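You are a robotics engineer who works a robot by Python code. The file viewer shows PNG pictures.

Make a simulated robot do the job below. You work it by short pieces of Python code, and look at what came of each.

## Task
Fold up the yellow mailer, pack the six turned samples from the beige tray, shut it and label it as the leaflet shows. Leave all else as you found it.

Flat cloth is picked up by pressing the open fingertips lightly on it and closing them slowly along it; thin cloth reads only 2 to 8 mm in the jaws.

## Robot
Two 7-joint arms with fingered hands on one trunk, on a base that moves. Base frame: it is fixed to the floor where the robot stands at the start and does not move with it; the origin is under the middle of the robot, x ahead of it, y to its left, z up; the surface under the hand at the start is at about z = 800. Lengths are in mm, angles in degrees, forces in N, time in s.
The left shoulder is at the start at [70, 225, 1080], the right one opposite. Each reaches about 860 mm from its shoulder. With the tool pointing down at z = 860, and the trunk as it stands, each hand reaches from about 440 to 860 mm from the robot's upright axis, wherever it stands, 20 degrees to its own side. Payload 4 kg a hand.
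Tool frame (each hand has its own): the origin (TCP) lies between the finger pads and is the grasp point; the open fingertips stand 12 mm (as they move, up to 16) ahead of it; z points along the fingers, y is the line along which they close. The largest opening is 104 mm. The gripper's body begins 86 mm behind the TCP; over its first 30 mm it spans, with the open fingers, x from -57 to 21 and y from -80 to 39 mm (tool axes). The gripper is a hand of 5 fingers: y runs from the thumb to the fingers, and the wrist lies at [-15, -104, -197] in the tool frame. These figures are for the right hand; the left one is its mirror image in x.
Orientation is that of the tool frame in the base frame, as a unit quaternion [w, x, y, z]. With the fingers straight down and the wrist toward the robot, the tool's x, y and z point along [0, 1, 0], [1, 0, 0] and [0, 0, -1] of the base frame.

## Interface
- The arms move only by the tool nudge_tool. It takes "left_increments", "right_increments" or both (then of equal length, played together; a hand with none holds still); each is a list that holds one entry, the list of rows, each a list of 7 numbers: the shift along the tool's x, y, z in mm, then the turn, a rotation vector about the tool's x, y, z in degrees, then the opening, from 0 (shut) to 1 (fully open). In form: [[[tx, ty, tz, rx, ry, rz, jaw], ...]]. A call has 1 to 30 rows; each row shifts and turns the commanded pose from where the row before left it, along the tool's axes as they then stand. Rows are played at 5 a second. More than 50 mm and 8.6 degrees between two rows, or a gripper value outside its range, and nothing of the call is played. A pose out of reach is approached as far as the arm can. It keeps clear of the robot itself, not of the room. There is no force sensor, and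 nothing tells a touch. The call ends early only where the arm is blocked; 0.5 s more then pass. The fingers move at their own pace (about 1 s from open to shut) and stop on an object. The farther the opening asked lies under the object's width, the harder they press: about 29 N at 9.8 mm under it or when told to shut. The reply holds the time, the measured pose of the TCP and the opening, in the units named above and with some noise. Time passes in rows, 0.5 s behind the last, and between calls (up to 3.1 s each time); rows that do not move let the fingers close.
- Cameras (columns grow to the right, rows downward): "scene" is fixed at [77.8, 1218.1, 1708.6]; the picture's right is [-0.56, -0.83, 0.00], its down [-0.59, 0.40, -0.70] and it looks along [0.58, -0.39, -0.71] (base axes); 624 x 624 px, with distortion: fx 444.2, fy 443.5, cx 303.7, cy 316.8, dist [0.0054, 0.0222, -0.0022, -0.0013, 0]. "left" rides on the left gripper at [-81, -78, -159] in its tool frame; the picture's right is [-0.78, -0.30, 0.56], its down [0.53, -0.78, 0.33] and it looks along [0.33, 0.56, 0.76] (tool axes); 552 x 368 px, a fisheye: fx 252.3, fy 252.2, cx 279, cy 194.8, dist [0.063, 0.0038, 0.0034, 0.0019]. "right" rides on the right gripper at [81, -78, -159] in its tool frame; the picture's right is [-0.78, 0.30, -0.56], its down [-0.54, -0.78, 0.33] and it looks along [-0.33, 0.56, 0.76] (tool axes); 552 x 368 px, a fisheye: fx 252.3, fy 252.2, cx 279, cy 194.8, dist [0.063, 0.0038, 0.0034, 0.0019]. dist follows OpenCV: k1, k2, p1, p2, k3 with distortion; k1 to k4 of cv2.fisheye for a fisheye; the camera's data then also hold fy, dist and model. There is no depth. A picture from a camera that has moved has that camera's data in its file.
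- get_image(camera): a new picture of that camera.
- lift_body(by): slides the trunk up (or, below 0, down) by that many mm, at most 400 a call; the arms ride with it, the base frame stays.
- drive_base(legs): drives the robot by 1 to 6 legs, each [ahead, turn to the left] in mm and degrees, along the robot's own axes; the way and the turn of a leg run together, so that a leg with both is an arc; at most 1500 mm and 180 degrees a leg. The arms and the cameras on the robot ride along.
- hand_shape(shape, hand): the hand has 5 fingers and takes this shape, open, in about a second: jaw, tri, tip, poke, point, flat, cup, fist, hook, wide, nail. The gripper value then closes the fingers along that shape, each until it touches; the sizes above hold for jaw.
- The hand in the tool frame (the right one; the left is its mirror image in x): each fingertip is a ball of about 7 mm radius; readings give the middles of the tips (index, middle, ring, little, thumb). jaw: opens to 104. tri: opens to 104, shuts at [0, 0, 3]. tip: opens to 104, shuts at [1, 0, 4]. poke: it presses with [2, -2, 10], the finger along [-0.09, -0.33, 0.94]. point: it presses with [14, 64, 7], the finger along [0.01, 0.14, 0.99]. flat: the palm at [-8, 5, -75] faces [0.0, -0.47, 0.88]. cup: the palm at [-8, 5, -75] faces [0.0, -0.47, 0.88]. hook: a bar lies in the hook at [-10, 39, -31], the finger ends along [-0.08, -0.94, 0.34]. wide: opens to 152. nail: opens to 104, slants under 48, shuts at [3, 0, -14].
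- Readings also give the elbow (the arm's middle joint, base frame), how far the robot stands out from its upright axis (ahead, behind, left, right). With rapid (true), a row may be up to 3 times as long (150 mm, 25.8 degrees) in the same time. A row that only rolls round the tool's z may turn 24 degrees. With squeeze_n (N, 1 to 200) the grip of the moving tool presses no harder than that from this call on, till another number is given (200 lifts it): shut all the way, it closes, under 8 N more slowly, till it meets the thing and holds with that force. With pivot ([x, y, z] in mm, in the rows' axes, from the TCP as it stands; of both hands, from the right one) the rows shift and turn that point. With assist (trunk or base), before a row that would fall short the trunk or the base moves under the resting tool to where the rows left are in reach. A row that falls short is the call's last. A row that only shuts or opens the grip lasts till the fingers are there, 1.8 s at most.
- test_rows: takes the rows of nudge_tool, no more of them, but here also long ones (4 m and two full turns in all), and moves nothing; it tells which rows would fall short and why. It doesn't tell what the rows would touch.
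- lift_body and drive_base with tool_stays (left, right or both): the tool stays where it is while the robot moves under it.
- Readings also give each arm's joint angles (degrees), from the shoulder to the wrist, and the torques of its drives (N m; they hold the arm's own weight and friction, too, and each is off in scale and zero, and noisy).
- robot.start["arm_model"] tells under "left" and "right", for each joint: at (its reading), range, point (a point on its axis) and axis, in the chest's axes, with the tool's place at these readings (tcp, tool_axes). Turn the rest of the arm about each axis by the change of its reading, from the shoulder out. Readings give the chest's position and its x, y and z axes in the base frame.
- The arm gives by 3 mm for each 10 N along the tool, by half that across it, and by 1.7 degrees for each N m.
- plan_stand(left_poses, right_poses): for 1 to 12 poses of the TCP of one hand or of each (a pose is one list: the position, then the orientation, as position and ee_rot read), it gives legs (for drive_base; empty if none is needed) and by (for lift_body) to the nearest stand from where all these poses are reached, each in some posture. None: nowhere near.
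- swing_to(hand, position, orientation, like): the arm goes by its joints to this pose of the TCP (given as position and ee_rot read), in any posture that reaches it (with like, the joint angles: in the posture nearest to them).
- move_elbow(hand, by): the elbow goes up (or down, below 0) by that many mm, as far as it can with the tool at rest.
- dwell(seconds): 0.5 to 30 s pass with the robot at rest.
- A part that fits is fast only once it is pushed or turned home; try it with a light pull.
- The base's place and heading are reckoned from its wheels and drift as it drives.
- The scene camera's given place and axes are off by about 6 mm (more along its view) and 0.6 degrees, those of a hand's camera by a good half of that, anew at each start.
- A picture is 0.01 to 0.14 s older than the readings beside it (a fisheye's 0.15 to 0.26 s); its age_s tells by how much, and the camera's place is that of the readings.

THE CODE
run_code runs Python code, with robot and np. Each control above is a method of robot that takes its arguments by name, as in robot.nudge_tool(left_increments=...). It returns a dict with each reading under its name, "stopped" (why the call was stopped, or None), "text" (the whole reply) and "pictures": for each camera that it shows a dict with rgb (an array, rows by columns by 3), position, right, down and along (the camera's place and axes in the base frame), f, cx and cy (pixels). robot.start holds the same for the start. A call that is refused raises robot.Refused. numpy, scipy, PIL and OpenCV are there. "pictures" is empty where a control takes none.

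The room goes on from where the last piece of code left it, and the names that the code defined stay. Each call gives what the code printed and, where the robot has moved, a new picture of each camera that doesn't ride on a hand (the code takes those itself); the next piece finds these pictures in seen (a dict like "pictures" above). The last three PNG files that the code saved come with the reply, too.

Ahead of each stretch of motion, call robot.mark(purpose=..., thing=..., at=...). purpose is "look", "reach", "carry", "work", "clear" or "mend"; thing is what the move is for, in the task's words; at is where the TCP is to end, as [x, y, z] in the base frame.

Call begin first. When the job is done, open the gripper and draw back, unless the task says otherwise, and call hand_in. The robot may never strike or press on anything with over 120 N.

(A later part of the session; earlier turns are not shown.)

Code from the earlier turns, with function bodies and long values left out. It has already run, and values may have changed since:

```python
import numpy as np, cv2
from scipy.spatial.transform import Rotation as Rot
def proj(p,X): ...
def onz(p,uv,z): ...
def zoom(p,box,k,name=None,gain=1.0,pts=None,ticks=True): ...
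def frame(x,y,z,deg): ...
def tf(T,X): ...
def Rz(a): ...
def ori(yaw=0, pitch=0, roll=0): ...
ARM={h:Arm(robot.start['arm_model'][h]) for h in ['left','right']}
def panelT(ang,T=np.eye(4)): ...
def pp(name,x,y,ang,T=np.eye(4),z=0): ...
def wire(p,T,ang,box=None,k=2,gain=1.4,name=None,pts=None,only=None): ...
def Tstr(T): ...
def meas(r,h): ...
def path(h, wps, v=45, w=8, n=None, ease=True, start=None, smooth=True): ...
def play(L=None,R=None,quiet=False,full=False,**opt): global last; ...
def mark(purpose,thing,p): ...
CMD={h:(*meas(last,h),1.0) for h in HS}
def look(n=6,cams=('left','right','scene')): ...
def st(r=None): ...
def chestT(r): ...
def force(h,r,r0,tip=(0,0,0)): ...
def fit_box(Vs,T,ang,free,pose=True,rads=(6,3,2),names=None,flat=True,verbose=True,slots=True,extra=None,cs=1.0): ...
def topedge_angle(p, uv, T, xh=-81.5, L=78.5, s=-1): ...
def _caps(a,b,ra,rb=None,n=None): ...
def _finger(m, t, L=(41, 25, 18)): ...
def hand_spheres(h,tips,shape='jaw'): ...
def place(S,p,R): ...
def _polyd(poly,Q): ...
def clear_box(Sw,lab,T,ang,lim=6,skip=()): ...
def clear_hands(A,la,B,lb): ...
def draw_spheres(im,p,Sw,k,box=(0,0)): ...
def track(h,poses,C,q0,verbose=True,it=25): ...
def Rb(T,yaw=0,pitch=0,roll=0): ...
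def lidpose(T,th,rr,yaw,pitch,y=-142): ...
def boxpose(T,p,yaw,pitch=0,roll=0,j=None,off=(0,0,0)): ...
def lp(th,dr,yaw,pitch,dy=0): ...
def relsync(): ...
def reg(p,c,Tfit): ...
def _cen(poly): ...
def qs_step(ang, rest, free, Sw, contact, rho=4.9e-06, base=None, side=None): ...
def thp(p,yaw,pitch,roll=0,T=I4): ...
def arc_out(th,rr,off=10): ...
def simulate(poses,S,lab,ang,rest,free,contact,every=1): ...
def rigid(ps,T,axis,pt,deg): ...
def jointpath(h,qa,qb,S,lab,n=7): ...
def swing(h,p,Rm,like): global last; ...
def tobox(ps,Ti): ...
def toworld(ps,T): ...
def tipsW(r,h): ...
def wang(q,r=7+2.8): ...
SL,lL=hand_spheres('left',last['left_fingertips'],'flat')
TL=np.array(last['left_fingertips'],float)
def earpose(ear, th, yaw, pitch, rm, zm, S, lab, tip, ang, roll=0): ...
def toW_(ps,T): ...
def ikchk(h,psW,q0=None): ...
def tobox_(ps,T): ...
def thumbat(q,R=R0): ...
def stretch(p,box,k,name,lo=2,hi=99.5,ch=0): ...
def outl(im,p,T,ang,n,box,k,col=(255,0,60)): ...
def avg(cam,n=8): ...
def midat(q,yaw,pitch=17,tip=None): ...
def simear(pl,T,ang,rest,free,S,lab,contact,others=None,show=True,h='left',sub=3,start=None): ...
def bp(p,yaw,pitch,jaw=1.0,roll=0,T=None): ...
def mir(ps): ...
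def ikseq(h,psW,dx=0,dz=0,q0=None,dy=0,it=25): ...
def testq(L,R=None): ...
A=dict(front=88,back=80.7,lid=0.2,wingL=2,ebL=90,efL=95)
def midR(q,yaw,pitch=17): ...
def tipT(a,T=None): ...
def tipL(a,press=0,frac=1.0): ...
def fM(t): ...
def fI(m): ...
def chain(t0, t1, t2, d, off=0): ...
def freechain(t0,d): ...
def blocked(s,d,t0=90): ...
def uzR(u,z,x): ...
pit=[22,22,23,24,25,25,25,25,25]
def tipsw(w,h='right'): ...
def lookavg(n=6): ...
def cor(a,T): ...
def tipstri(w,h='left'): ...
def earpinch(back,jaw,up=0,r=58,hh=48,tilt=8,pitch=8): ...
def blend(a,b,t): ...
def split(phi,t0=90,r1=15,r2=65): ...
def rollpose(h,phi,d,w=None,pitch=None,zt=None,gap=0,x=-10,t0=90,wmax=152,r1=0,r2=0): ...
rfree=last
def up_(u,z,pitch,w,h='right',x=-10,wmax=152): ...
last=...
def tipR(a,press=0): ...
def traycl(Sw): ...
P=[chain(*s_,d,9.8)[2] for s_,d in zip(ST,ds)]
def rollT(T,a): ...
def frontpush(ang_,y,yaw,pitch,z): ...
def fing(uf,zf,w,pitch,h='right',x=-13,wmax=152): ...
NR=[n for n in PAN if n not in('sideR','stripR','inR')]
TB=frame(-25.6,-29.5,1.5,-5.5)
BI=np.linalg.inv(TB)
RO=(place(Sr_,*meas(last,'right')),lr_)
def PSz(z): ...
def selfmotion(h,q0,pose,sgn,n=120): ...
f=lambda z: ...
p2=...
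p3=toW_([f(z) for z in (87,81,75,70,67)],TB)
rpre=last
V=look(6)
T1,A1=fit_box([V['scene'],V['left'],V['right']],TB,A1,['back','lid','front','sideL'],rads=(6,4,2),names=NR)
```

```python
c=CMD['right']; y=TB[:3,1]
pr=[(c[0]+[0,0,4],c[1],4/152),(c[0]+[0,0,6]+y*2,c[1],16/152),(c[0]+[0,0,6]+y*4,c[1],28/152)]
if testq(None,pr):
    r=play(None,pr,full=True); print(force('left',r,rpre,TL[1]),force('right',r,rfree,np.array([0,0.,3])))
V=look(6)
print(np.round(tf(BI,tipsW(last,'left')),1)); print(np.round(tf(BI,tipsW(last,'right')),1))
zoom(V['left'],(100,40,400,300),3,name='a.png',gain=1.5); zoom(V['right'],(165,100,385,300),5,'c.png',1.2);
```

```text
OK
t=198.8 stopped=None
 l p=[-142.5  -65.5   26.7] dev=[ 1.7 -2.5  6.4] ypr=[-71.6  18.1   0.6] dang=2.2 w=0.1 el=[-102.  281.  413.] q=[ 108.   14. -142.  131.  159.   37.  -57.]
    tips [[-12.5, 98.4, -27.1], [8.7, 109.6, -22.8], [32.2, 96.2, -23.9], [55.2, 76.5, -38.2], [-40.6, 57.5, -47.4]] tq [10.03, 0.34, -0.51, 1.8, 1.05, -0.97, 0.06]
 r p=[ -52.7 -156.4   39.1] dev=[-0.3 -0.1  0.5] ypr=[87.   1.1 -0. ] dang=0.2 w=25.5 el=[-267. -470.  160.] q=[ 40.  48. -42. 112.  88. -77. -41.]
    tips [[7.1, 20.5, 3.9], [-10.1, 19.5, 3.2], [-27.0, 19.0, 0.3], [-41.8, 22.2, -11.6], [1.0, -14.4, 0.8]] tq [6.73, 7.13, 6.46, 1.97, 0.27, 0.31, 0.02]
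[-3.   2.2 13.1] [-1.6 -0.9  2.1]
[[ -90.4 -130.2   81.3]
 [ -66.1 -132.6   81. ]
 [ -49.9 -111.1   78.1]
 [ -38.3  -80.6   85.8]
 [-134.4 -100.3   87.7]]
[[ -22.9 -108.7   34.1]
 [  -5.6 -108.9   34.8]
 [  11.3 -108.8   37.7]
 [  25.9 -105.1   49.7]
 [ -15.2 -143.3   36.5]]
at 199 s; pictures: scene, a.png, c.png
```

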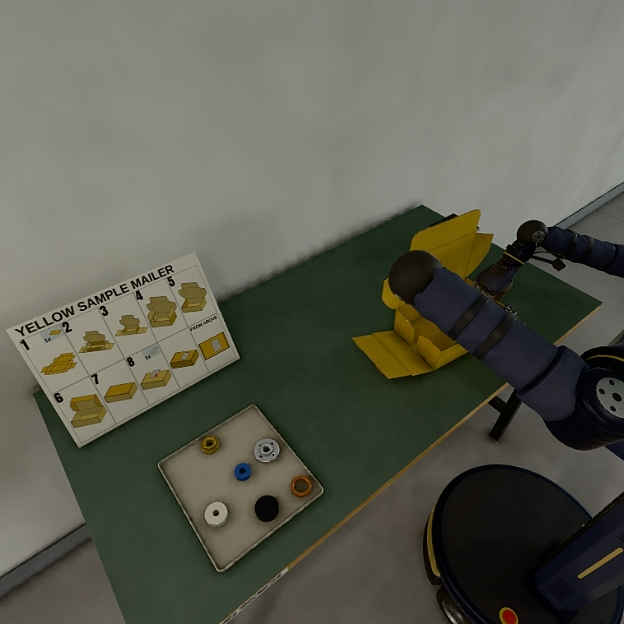

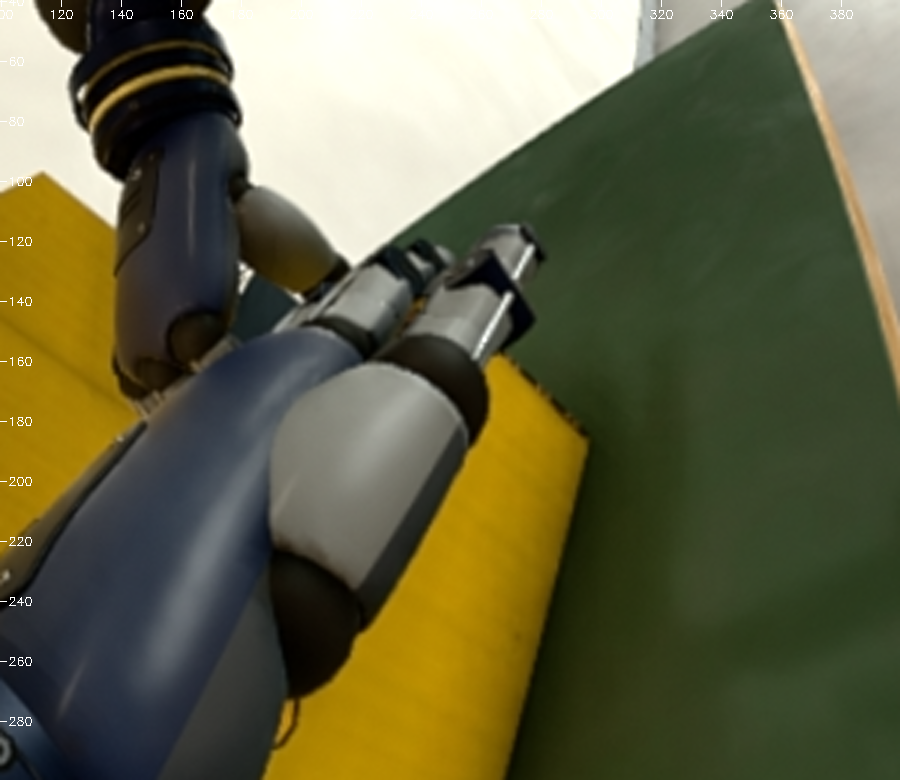

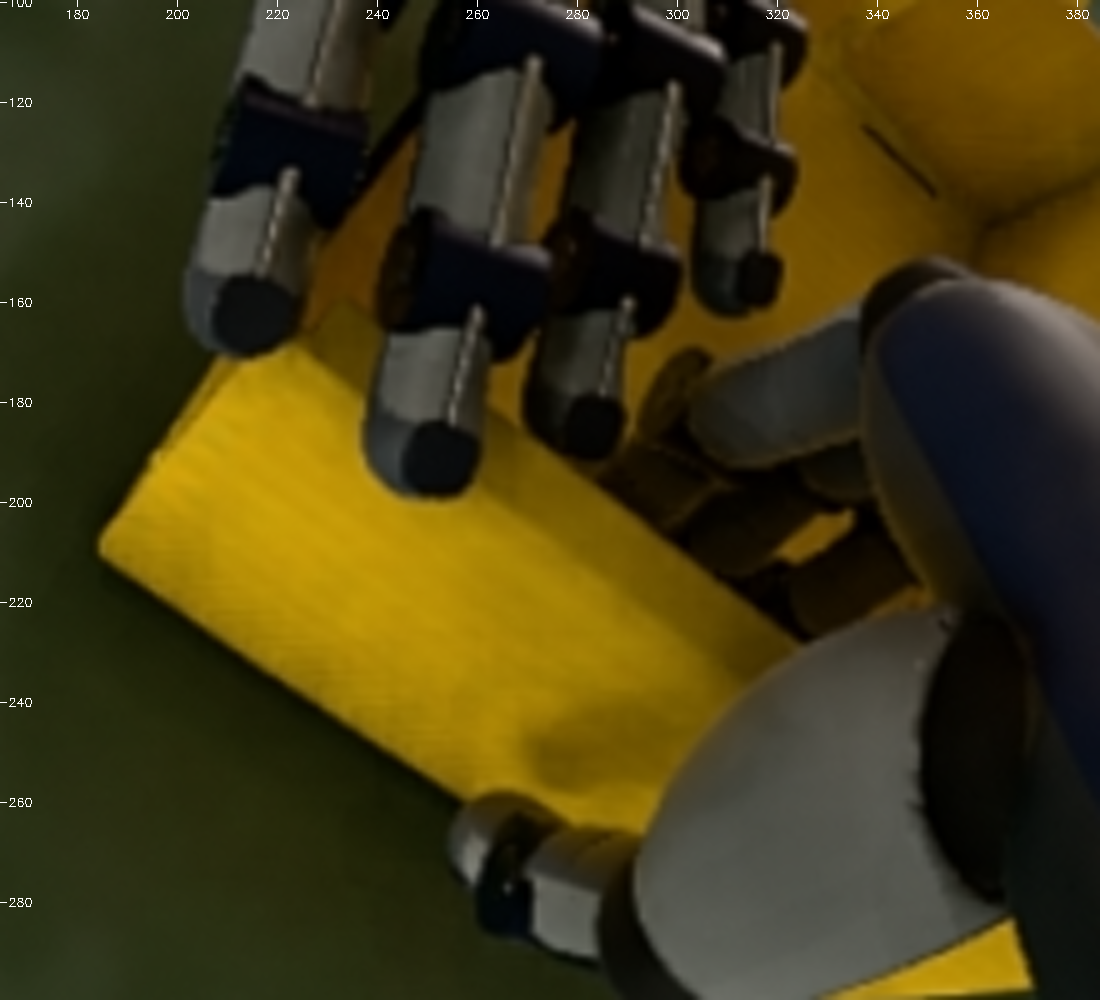

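```python
A1=dict(A,front=89)
T1,A1=fit_box([V['scene'],V['left'],V['right']],TB,A1,['back','lid','front','sideL'],rads=(6,4,2),names=[n for n in NR if n not in('front','efR')])
TB=T1; BI=np.linalg.inv(TB)
xs=[-30,-20,-12,-6,-4,-4,-4,-4,-4]
Wl=[midat((x,129.5-p[0],p[1]),-y,pt) for p,x,y,pt in zip(P,xs,[84,86,88,90,90,90,90,90,90],pit)]
SPECL=[dict(phi=141,d=48,w=130,pitch=27),dict(phi=162,d=48,w=86,pitch=29),dict(phi=186,d=48,zt=50,gap=1.5),dict(phi=212,d=50,zt=46),dict(phi=237,d=54,zt=39),dict(phi=268,d=55,zt=29)]
RPL=[rollpose('left',**sp)[0] for sp in SPECL]
for name,W in dict(over=[midat((-66,-126,98),-66,16),midat((-66,-100,112),-69,17),midat((-60,40,118),-78,19),midat((-50,220,112),-82,21),midat((-40,305,85),-83,22),midat((-35,312,45),-83,22),midat((-32,285,32),-84,22)],
                   front=[midat((-66,-126,98),-66,16),midat((-90,-110,108),-69,18),midat((-140,-60,85),-73,22),midat((-146,60,58),-76,23),midat((-146,200,40),-78,23),midat((-100,262,30),-80,22),midat((-45,262,32),-83,22)]).items():
    pl=path('left',toW_(W,TB),v=42,w=6); print(name,len(pl))
    p2=toW_(Wl[1::2]+RPL,TB)
    print(*ikseq('left',pl)); testq(pl); testq(pl[1::2]+[pl[-1]]+p2)
    for x in ikchk('left',pl+p2)[::2]: print('   ',x)
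```

```text
([-23.3, -34.4, 1.5], [-6.79, 0.0, 0.0]) {'front': 89.7, 'back': 87.7, 'lid': 0.0, 'wingL': 2.0, 'ebL': 92.0, 'efL': 95.0, 'wingR': 4.0, 'ebR': 92.0, 'efR': 93.0, 'sideR': 90.5, 'stripR': 82.0, 'inR': 98.0, 'sideL': 21.4, 'stripL': 0.0, 'inL': 0.0} [116, 21, 68] 0.16 [[-0.1, 0.0, 0.0], [0.2, 0.2, -0.5], [-1.5, 1.7, -1.0]]
over 16
[50 31  1 11  8 23 76] 4.0 [ 21  56 -20  74 117 -90 -95] [-322.  489.  154.]
OK
OK
    ([115, 8, -146, 131, 155, 36, -46], np.float64(0.0))
    ([118, 24, -146, 133, 142, 22, -45], np.float64(3.7))
    ([71, 61, -91, 129, 93, -29, -25], np.float64(0.0))
    ([41, 68, -55, 121, 112, -47, -54], np.float64(0.0))
    ([17, 64, -22, 112, 116, -67, -65], np.float64(0.0))
    ([12, 60, -9, 98, 118, -82, -75], np.float64(0.0))
    ([19, 61, -14, 80, 121, -91, -89], np.float64(0.0))
    ([21, 57, -20, 72, 118, -91, -96], np.float64(0.0))
    ([25, 55, -23, 82, 117, -87, -86], np.float64(0.0))
    ([35, 49, -29, 92, 116, -83, -72], np.float64(0.0))
    ([36, 43, -31, 96, 112, -78, -65], np.float64(0.0))
    ([34, 37, -32, 97, 108, -75, -63], np.float64(0.0))
    ([56, 41, -60, 103, 93, -72, -45], np.float64(0.0))
front 15
[52 31  1  4  8 29 60] 0.0 [ 14  56 -15  82 116 -86 -91] [-344.  490.  147.]
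OK
OK
    ([116, 8, -146, 131, 155, 36, -45], np.float64(0.0))
    ([111, 24, -146, 139, 149, 32, -58], np.float64(0.0))
    ([98, 51, -144, 139, 136, 14, -73], np.float64(0.0))
    ([35, 78, -74, 132, 114, -23, -69], np.float64(0.0))
    ([-11, 82, -25, 122, 135, -38, -94], np.float64(0.0))
    ([-23, 52, 13, 109, 112, -78, -84], np.float64(0.0))
    ([-3, 57, -1, 91, 116, -84, -90], np.float64(0.0))
    ([14, 55, -14, 82, 115, -86, -91], np.float64(0.0))
    ([34, 52, -28, 85, 118, -88, -80], np.float64(0.0))
    ([35, 46, -31, 95, 113, -80, -68], np.float64(0.0))
    ([36, 40, -31, 98, 110, -76, -63], np.float64(0.0))
    ([44, 40, -45, 101, 100, -73, -54], np.float64(0.0))
    ([65, 40, -72, 103, 88, -74, -38], np.float64(0.0))
at 199 s; pictures: scene
```

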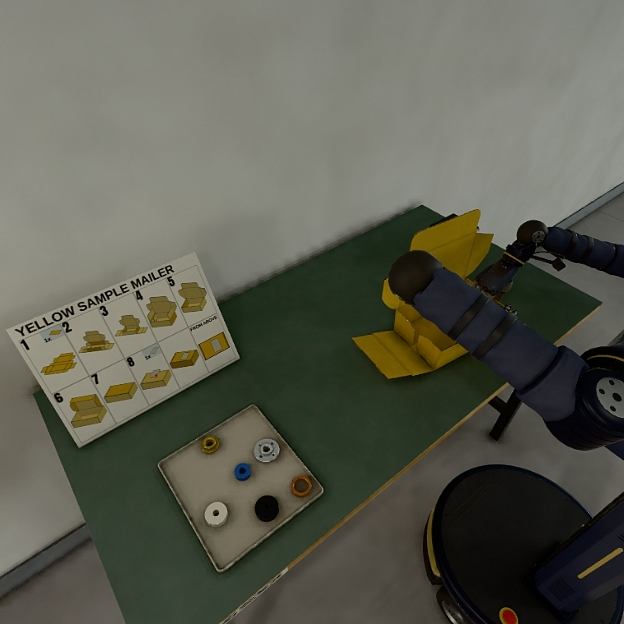

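```python
W=[midat((-66,-127,96),-66,16),midat((-66,-104,112),-69,17),midat((-60,30,118),-77,19),midat((-56,100,118),-80,20)]
pl=path('left',toW_(W,TB),v=34,w=6); print(len(pl))
if testq(pl):
    mark('reach','yellow mailer: left side wall',toW_([midat((-32,285,32),-84,22)],TB)[0][0])
    r=play(pl,None,full=True); print(force('right',r,rfree,np.array([0,0.,3])))
V=look(6)
A1=dict(A,front=89,sideR=90,stripR=90,inR=90)
T1,A1=fit_box([V['scene'],V['left'],V['right']],TB,A1,['back','lid','front','sideL'],rads=(6,4,2),names=NR)
print(np.round(tf(np.linalg.inv(T1),tipsW(last,'right'))+[0,129.5,0],1))
zoom(V['scene'],(420,250,540,370),8,name='a.png',gain=1.7); wire(V['left'],T1,A1,(130,30,330,200),5,name='b.png',only=['inR']); zoom(V['right'],(165,100,385,300),5,'c.png',1.2);
```

```text
10
OK
t=202.2 stopped=None
 l p=[-82.9 163.   66.2] dev=[ 1.1 -0.4  1.5] ypr=[-86.6  20.2   0.2] dang=0.3 w=0.1 el=[-293.  530.  325.] q=[  95.   73. -116.  117.  142.  -37.  -80.]
    tips [[-12.1, 96.8, -24.3], [11.1, 105.4, -19.8], [32.2, 96.2, -23.9], [55.2, 76.5, -38.2], [-40.6, 57.5, -47.4]] tq [11.08, -0.29, 6.24, 1.99, 0.58, 0.3, 0.12]
 r p=[ -52.2 -155.9   38.1] dev=[ 0.2  0.4 -0.5] ypr=[87.1  1.4  0.2] dang=0.4 w=27.0 el=[-265. -468.  158.] q=[ 40.  48. -42. 112.  88. -77. -41.]
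    tips [[5.5, 20.7, 4.1], [-11.2, 20.9, 4.4], [-27.1, 22.3, 0.7], [-41.9, 24.5, -11.4], [-0.4, -21.6, 3.0]] tq [7.06, 7.05, 6.65, 1.86, 0.37, 0.35, 0.05]
[-1.6 -0.9  1.4]
([-42.8, -52.2, 1.5], [-2.83, 0.0, 0.0]) {'front': 113.8, 'back': 84.9, 'lid': 3.6, 'wingL': 2.0, 'ebL': 92.0, 'efL': 95.0, 'wingR': 4.0, 'ebR': 92.0, 'efR': 93.0, 'sideR': 90.0, 'stripR': 90.0, 'inR': 90.0, 'sideL': 22.0, 'stripL': 0.0, 'inL': 0.0} [9, 16, 2] 0.22 [[0.0, 0.0, -0.0], [-0.7, 0.6, -0.2], [-0.5, 0.4, 0.3]]
[[-9.8 46.3 33. ]
 [ 6.9 46.5 32.7]
 [22.8 47.8 36.3]
 [37.6 49.6 48.4]
 [-4.   3.9 33.1]]
at 202 s; pictures: scene, a.png, b.png, c.png
```

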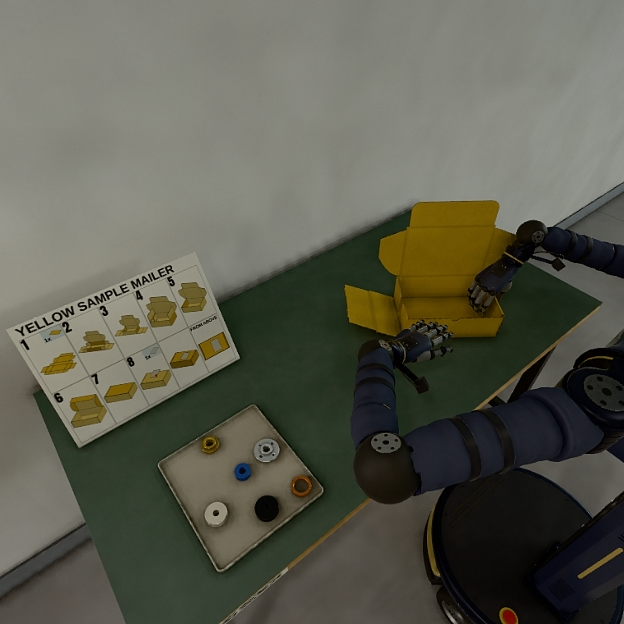

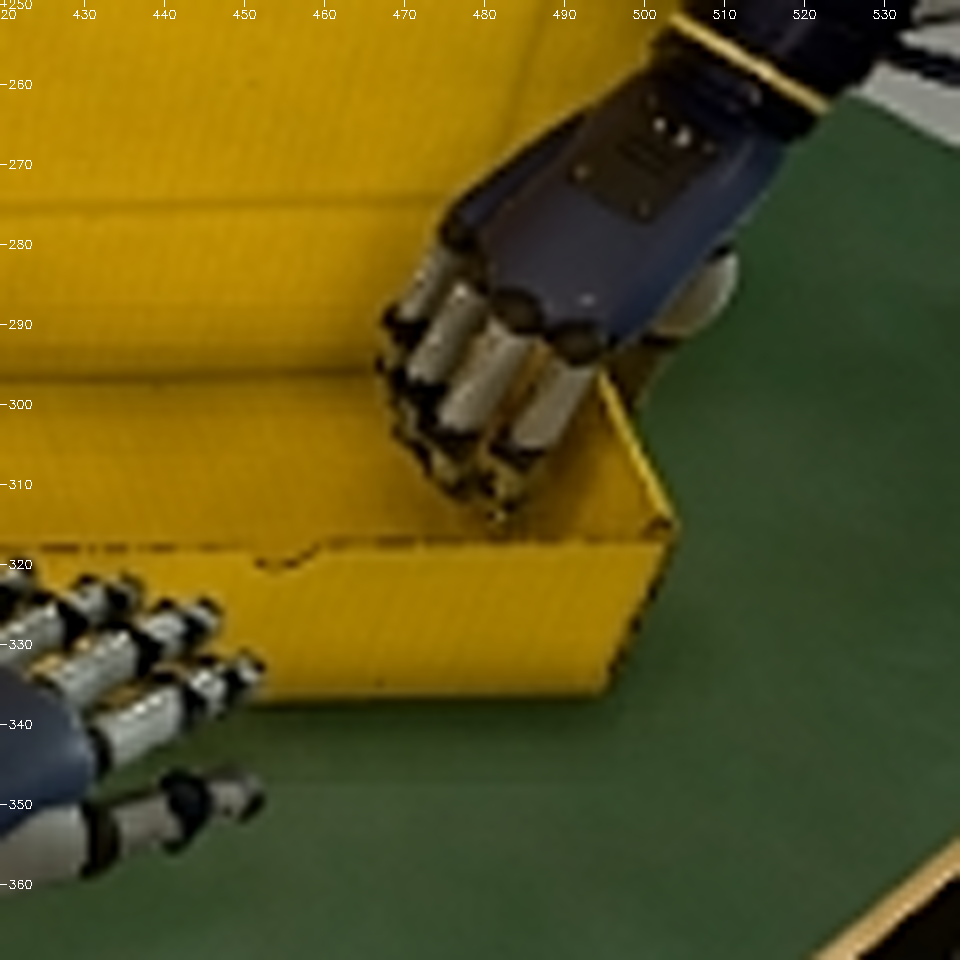

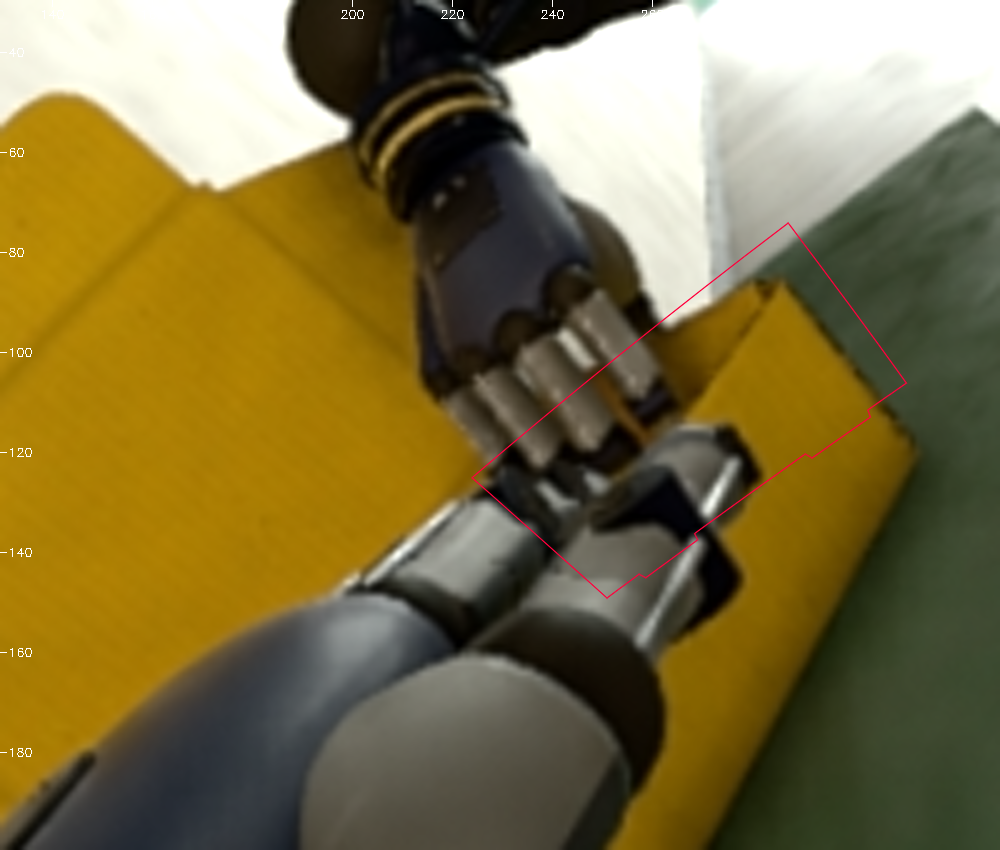

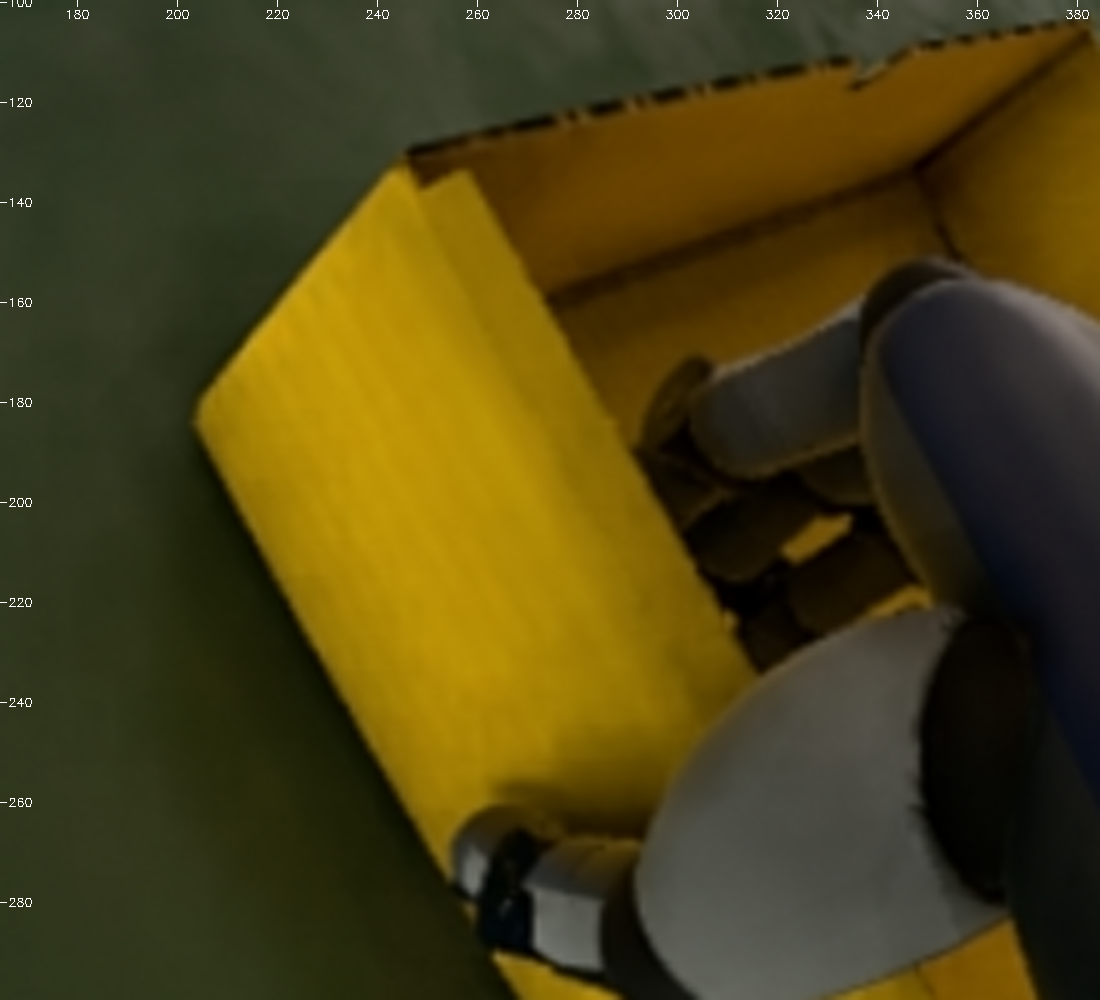

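```python
def init2(p,uvs,pts,z):
    X=np.array([onz(p,uv,zz)[0] for uv,zz in zip(uvs,z)]); a=np.array(pts,float)
    d=X[1,:2]-X[0,:2]; e=a[1]-a[0]; th=np.degrees(np.arctan2(d[1],d[0])-np.arctan2(e[1],e[0])); th=(th+180)%360-180
    t=X[:,:2].mean(0)-Rz(th)[:2,:2]@a.mean(0); return frame(t[0],t[1],1.5,th)
T0=init2(V['scene'],[(503.5,316),(346,285.5)],[(-81.5,-128),(76,280)],[80,61]); print(Tstr(T0))
A1=dict(A,front=89,back=88,sideR=90,stripR=90,inR=90)
T1,A1=fit_box([V['scene'],V['left'],V['right']],T0,A1,['back','lid','front','sideL','wingR','wingL'],rads=(10,6,4,2))
print(np.round(tf(np.linalg.inv(T1),tipsW(last,'right'))+[0,129.5,0],1))
wire(V['scene'],T1,A1,(330,180,600,430),3,name='a.png'); wire(V['left'],T1,A1,name='b.png'); wire(V['right'],T1,A1,name='c.png');
Sr_,lr_=hand_spheres('right',last['right_fingertips']); print(clear_box(place(Sr_,*meas(last,'right')),lr_,T1,A1,lim=15))
for p in pl: print(np.round(tf(BI,p[0]+p[1]@TL[1])),clear_box(place(SL,p[0],p[1]),lL,TB,dict(A,front=90),lim=15))
```

```text
([20.5, -68.7, 1.5], [-36.5, 0.0, 0.0])
([25.8, -69.5, 1.5], [-36.5, 0.0, 0.0]) {'front': 87.5, 'back': 82.4, 'lid': 3.3, 'wingL': 6.3, 'ebL': 92.0, 'efL': 95.0, 'wingR': -19.5, 'ebR': 92.0, 'efR': 93.0, 'sideR': 90.0, 'stripR': 90.0, 'inR': 90.0, 'sideL': 22.2, 'stripL': 0.0, 'inL': 0.0} [112, 64, 80] 0.18 [[0.0, -0.1, -0.1], [-0.9, 0.8, -0.8], [-1.4, 0.6, -0.2]]
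[[-27.4  27.9  33. ]
 [-13.6  37.3  32.7]
 [ -1.1  47.2  36.3]
 [ 10.2  57.   48.4]
 [  1.   -4.1  33.1]]
{'thumb-ebR': 3, 'thenar-ebR': 6, 'thumb-efR': 4, 'thenar-efR': 13, 'index-efR': 15, 'thumb-sideR': -5, 'thenar-sideR': -6, 'thumb-stripR': -3, 'thenar-stripR': -6, 'thumb-inR': 4, 'thenar-inR': 2, 'index-inR': 11}
[ -65. -126.   80.] {'middle-front': 5, 'index-front': 0, 'ring-efR': 11, 'middle-efR': -1, 'index-efR': 4, 'ring-sideR': 13, 'middle-sideR': -4, 'index-sideR': 2, 'ring-stripR': 6, 'middle-stripR': -7, 'index-stripR': 5, 'ring-inR': 4, 'middle-inR': -4, 'index-inR': 5}
[ -66. -125.  101.] {'middle-stripR': 12, 'index-stripR': 15, 'middle-inR': 15}
[-65. -95. 113.] {}
[-64. -64. 115.] {}
[-62. -32. 116.] {}
[-61.   0. 117.] {}
[-60.  32. 118.] {}
[-58.  65. 118.] {}
[-57.  89. 118.] {}
[-56. 100. 118.] {}
at 202 s; pictures: a.png, b.png, c.png
```

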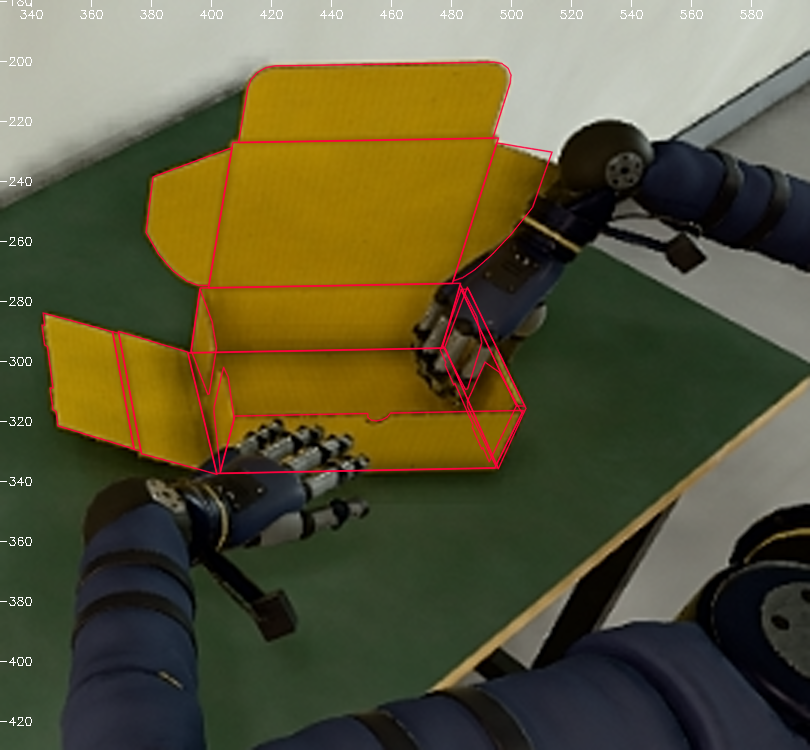

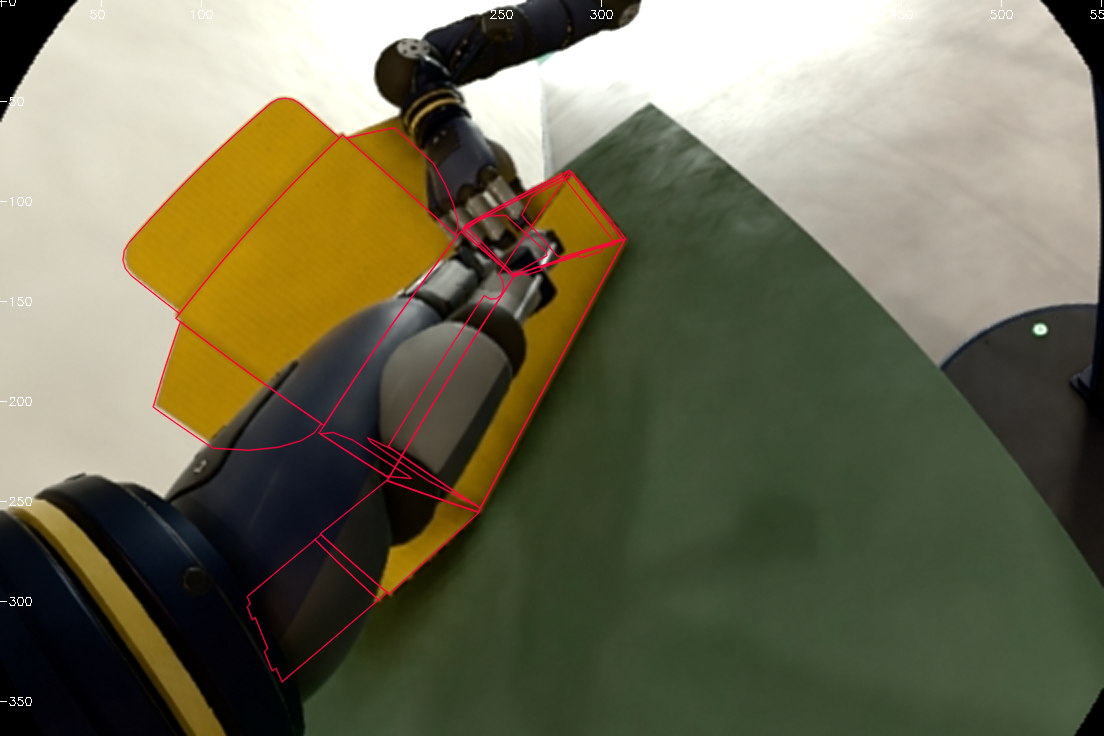

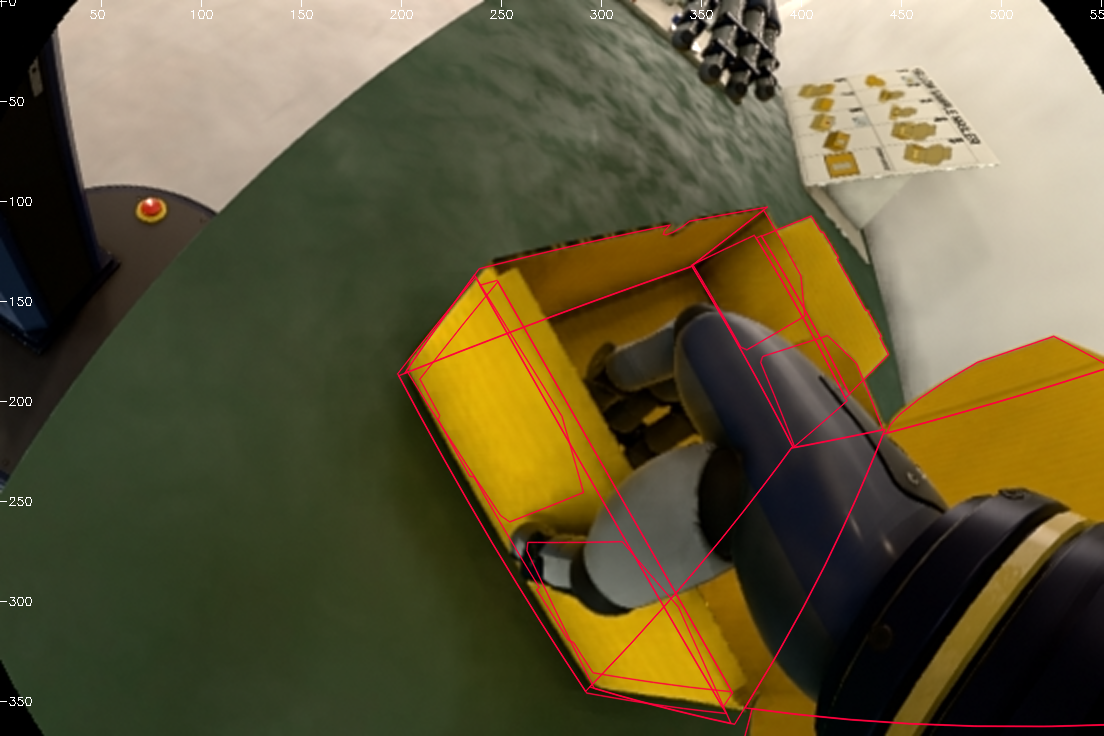

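```python
import inspect
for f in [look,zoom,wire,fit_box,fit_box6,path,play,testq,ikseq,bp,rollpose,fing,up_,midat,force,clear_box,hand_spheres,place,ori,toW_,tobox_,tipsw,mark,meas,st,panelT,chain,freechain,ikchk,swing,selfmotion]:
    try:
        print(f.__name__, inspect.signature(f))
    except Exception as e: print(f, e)
print(A); print(T1); print(TB); print(NR)
st()
V=look(1)
print(type(V), V.keys() if hasattr(V,'keys') else len(V))
```

```text
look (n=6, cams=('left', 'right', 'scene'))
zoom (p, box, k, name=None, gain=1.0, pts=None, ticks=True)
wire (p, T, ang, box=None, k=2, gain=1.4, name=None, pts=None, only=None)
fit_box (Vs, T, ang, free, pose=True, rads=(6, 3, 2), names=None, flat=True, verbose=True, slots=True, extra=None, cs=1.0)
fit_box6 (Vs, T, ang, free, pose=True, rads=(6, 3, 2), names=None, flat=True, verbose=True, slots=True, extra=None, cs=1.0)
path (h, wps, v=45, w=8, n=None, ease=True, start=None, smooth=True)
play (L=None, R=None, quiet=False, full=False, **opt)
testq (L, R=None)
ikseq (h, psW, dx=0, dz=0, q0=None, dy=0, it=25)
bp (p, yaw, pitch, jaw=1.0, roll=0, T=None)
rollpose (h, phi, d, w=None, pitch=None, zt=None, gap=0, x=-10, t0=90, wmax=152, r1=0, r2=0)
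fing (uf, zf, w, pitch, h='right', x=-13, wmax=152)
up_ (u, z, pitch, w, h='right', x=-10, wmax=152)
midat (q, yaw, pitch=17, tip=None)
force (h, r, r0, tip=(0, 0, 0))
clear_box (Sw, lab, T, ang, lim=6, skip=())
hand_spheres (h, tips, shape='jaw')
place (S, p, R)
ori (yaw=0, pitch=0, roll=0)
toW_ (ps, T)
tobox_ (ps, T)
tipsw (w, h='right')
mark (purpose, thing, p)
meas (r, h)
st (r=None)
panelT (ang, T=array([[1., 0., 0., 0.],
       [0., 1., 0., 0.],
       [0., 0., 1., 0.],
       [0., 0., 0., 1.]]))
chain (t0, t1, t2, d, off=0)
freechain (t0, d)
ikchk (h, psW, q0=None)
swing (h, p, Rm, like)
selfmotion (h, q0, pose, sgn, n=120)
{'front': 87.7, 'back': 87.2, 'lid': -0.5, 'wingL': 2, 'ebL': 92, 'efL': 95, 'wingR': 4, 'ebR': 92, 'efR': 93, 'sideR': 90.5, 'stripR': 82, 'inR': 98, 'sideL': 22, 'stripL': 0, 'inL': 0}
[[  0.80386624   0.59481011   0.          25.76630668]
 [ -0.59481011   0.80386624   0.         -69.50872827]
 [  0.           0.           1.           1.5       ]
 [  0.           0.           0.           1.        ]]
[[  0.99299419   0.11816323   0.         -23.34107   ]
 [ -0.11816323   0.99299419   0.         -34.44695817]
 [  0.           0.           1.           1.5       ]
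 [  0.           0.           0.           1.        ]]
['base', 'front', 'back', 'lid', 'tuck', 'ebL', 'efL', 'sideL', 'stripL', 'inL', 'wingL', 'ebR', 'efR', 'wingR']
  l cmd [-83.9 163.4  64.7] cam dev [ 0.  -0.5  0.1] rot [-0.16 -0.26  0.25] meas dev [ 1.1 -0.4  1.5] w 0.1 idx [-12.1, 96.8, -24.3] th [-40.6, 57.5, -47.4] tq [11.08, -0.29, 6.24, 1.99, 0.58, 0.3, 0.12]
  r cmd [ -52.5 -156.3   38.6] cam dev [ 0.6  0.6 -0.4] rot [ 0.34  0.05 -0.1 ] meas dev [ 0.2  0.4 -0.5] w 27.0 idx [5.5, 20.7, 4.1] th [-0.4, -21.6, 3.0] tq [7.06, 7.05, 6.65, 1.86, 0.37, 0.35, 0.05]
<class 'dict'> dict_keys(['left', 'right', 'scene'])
at 202 s; pictures: none, as the robot has not moved
```

```python
V=look(6)
wire(V['scene'],T1,A,None,2,name='a.png')
wire(V['right'],T1,A,None,2,name='b.png')
wire(V['left'],T1,A,None,2,name='c.png')
```

```text
at 202 s; pictures: a.png, b.png, c.png
```

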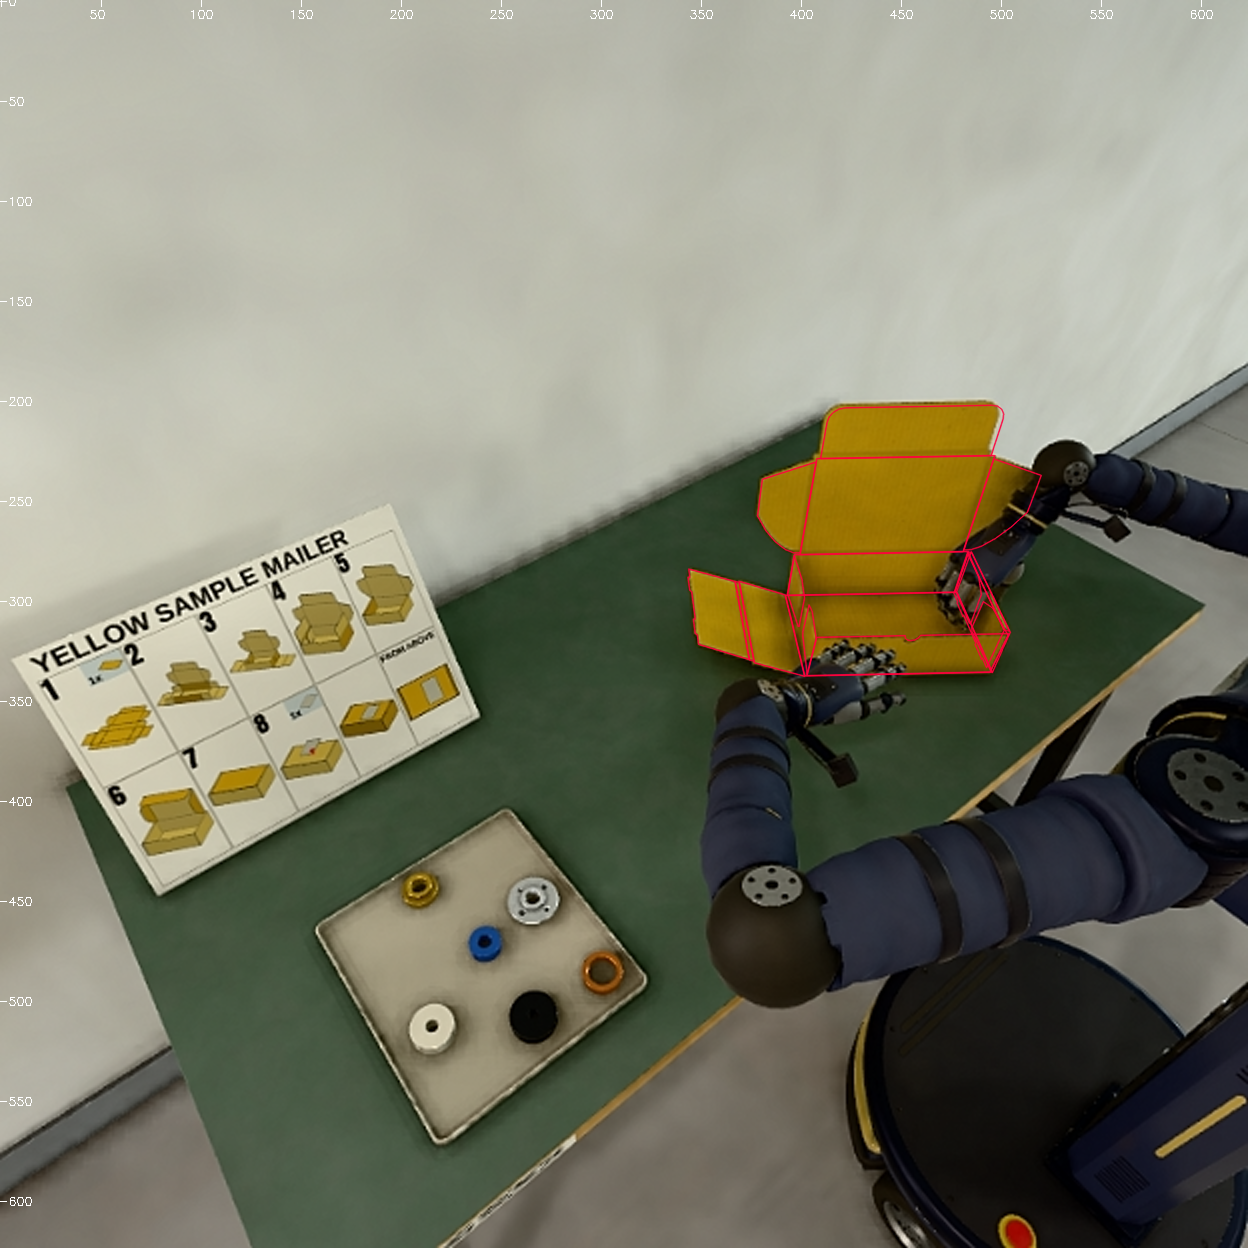

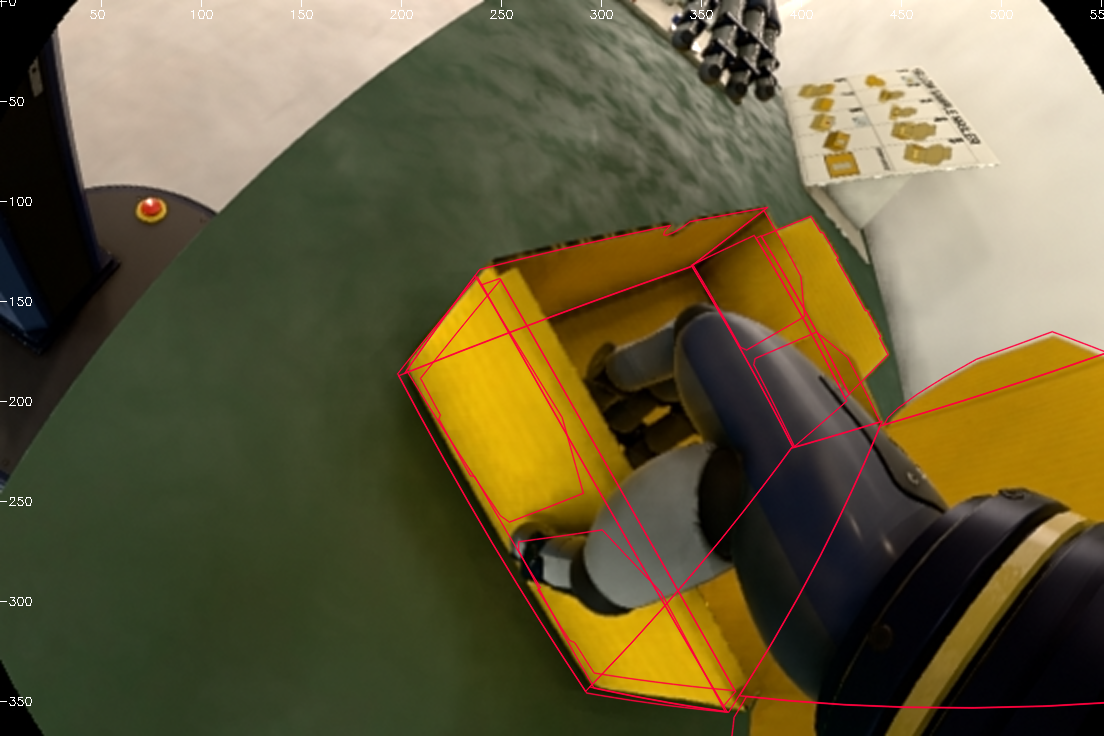

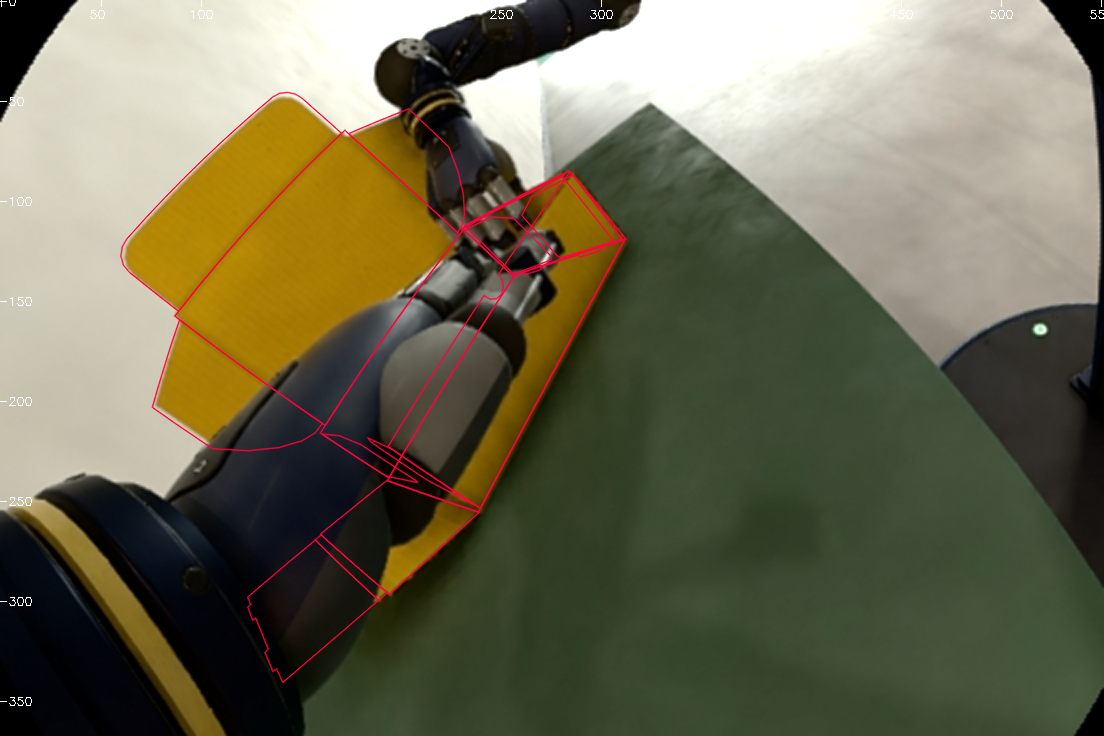

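```python
zoom(V['scene'],(430,230,560,360),8,'a.png',gain=1.6)
zoom(V['right'],(180,90,460,368),4,'b.png',gain=1.5)
zoom(V['left'],(190,60,330,200),7,'c.png',gain=1.6)
```

```text
at 202 s; pictures: a.png, b.png, c.png
```

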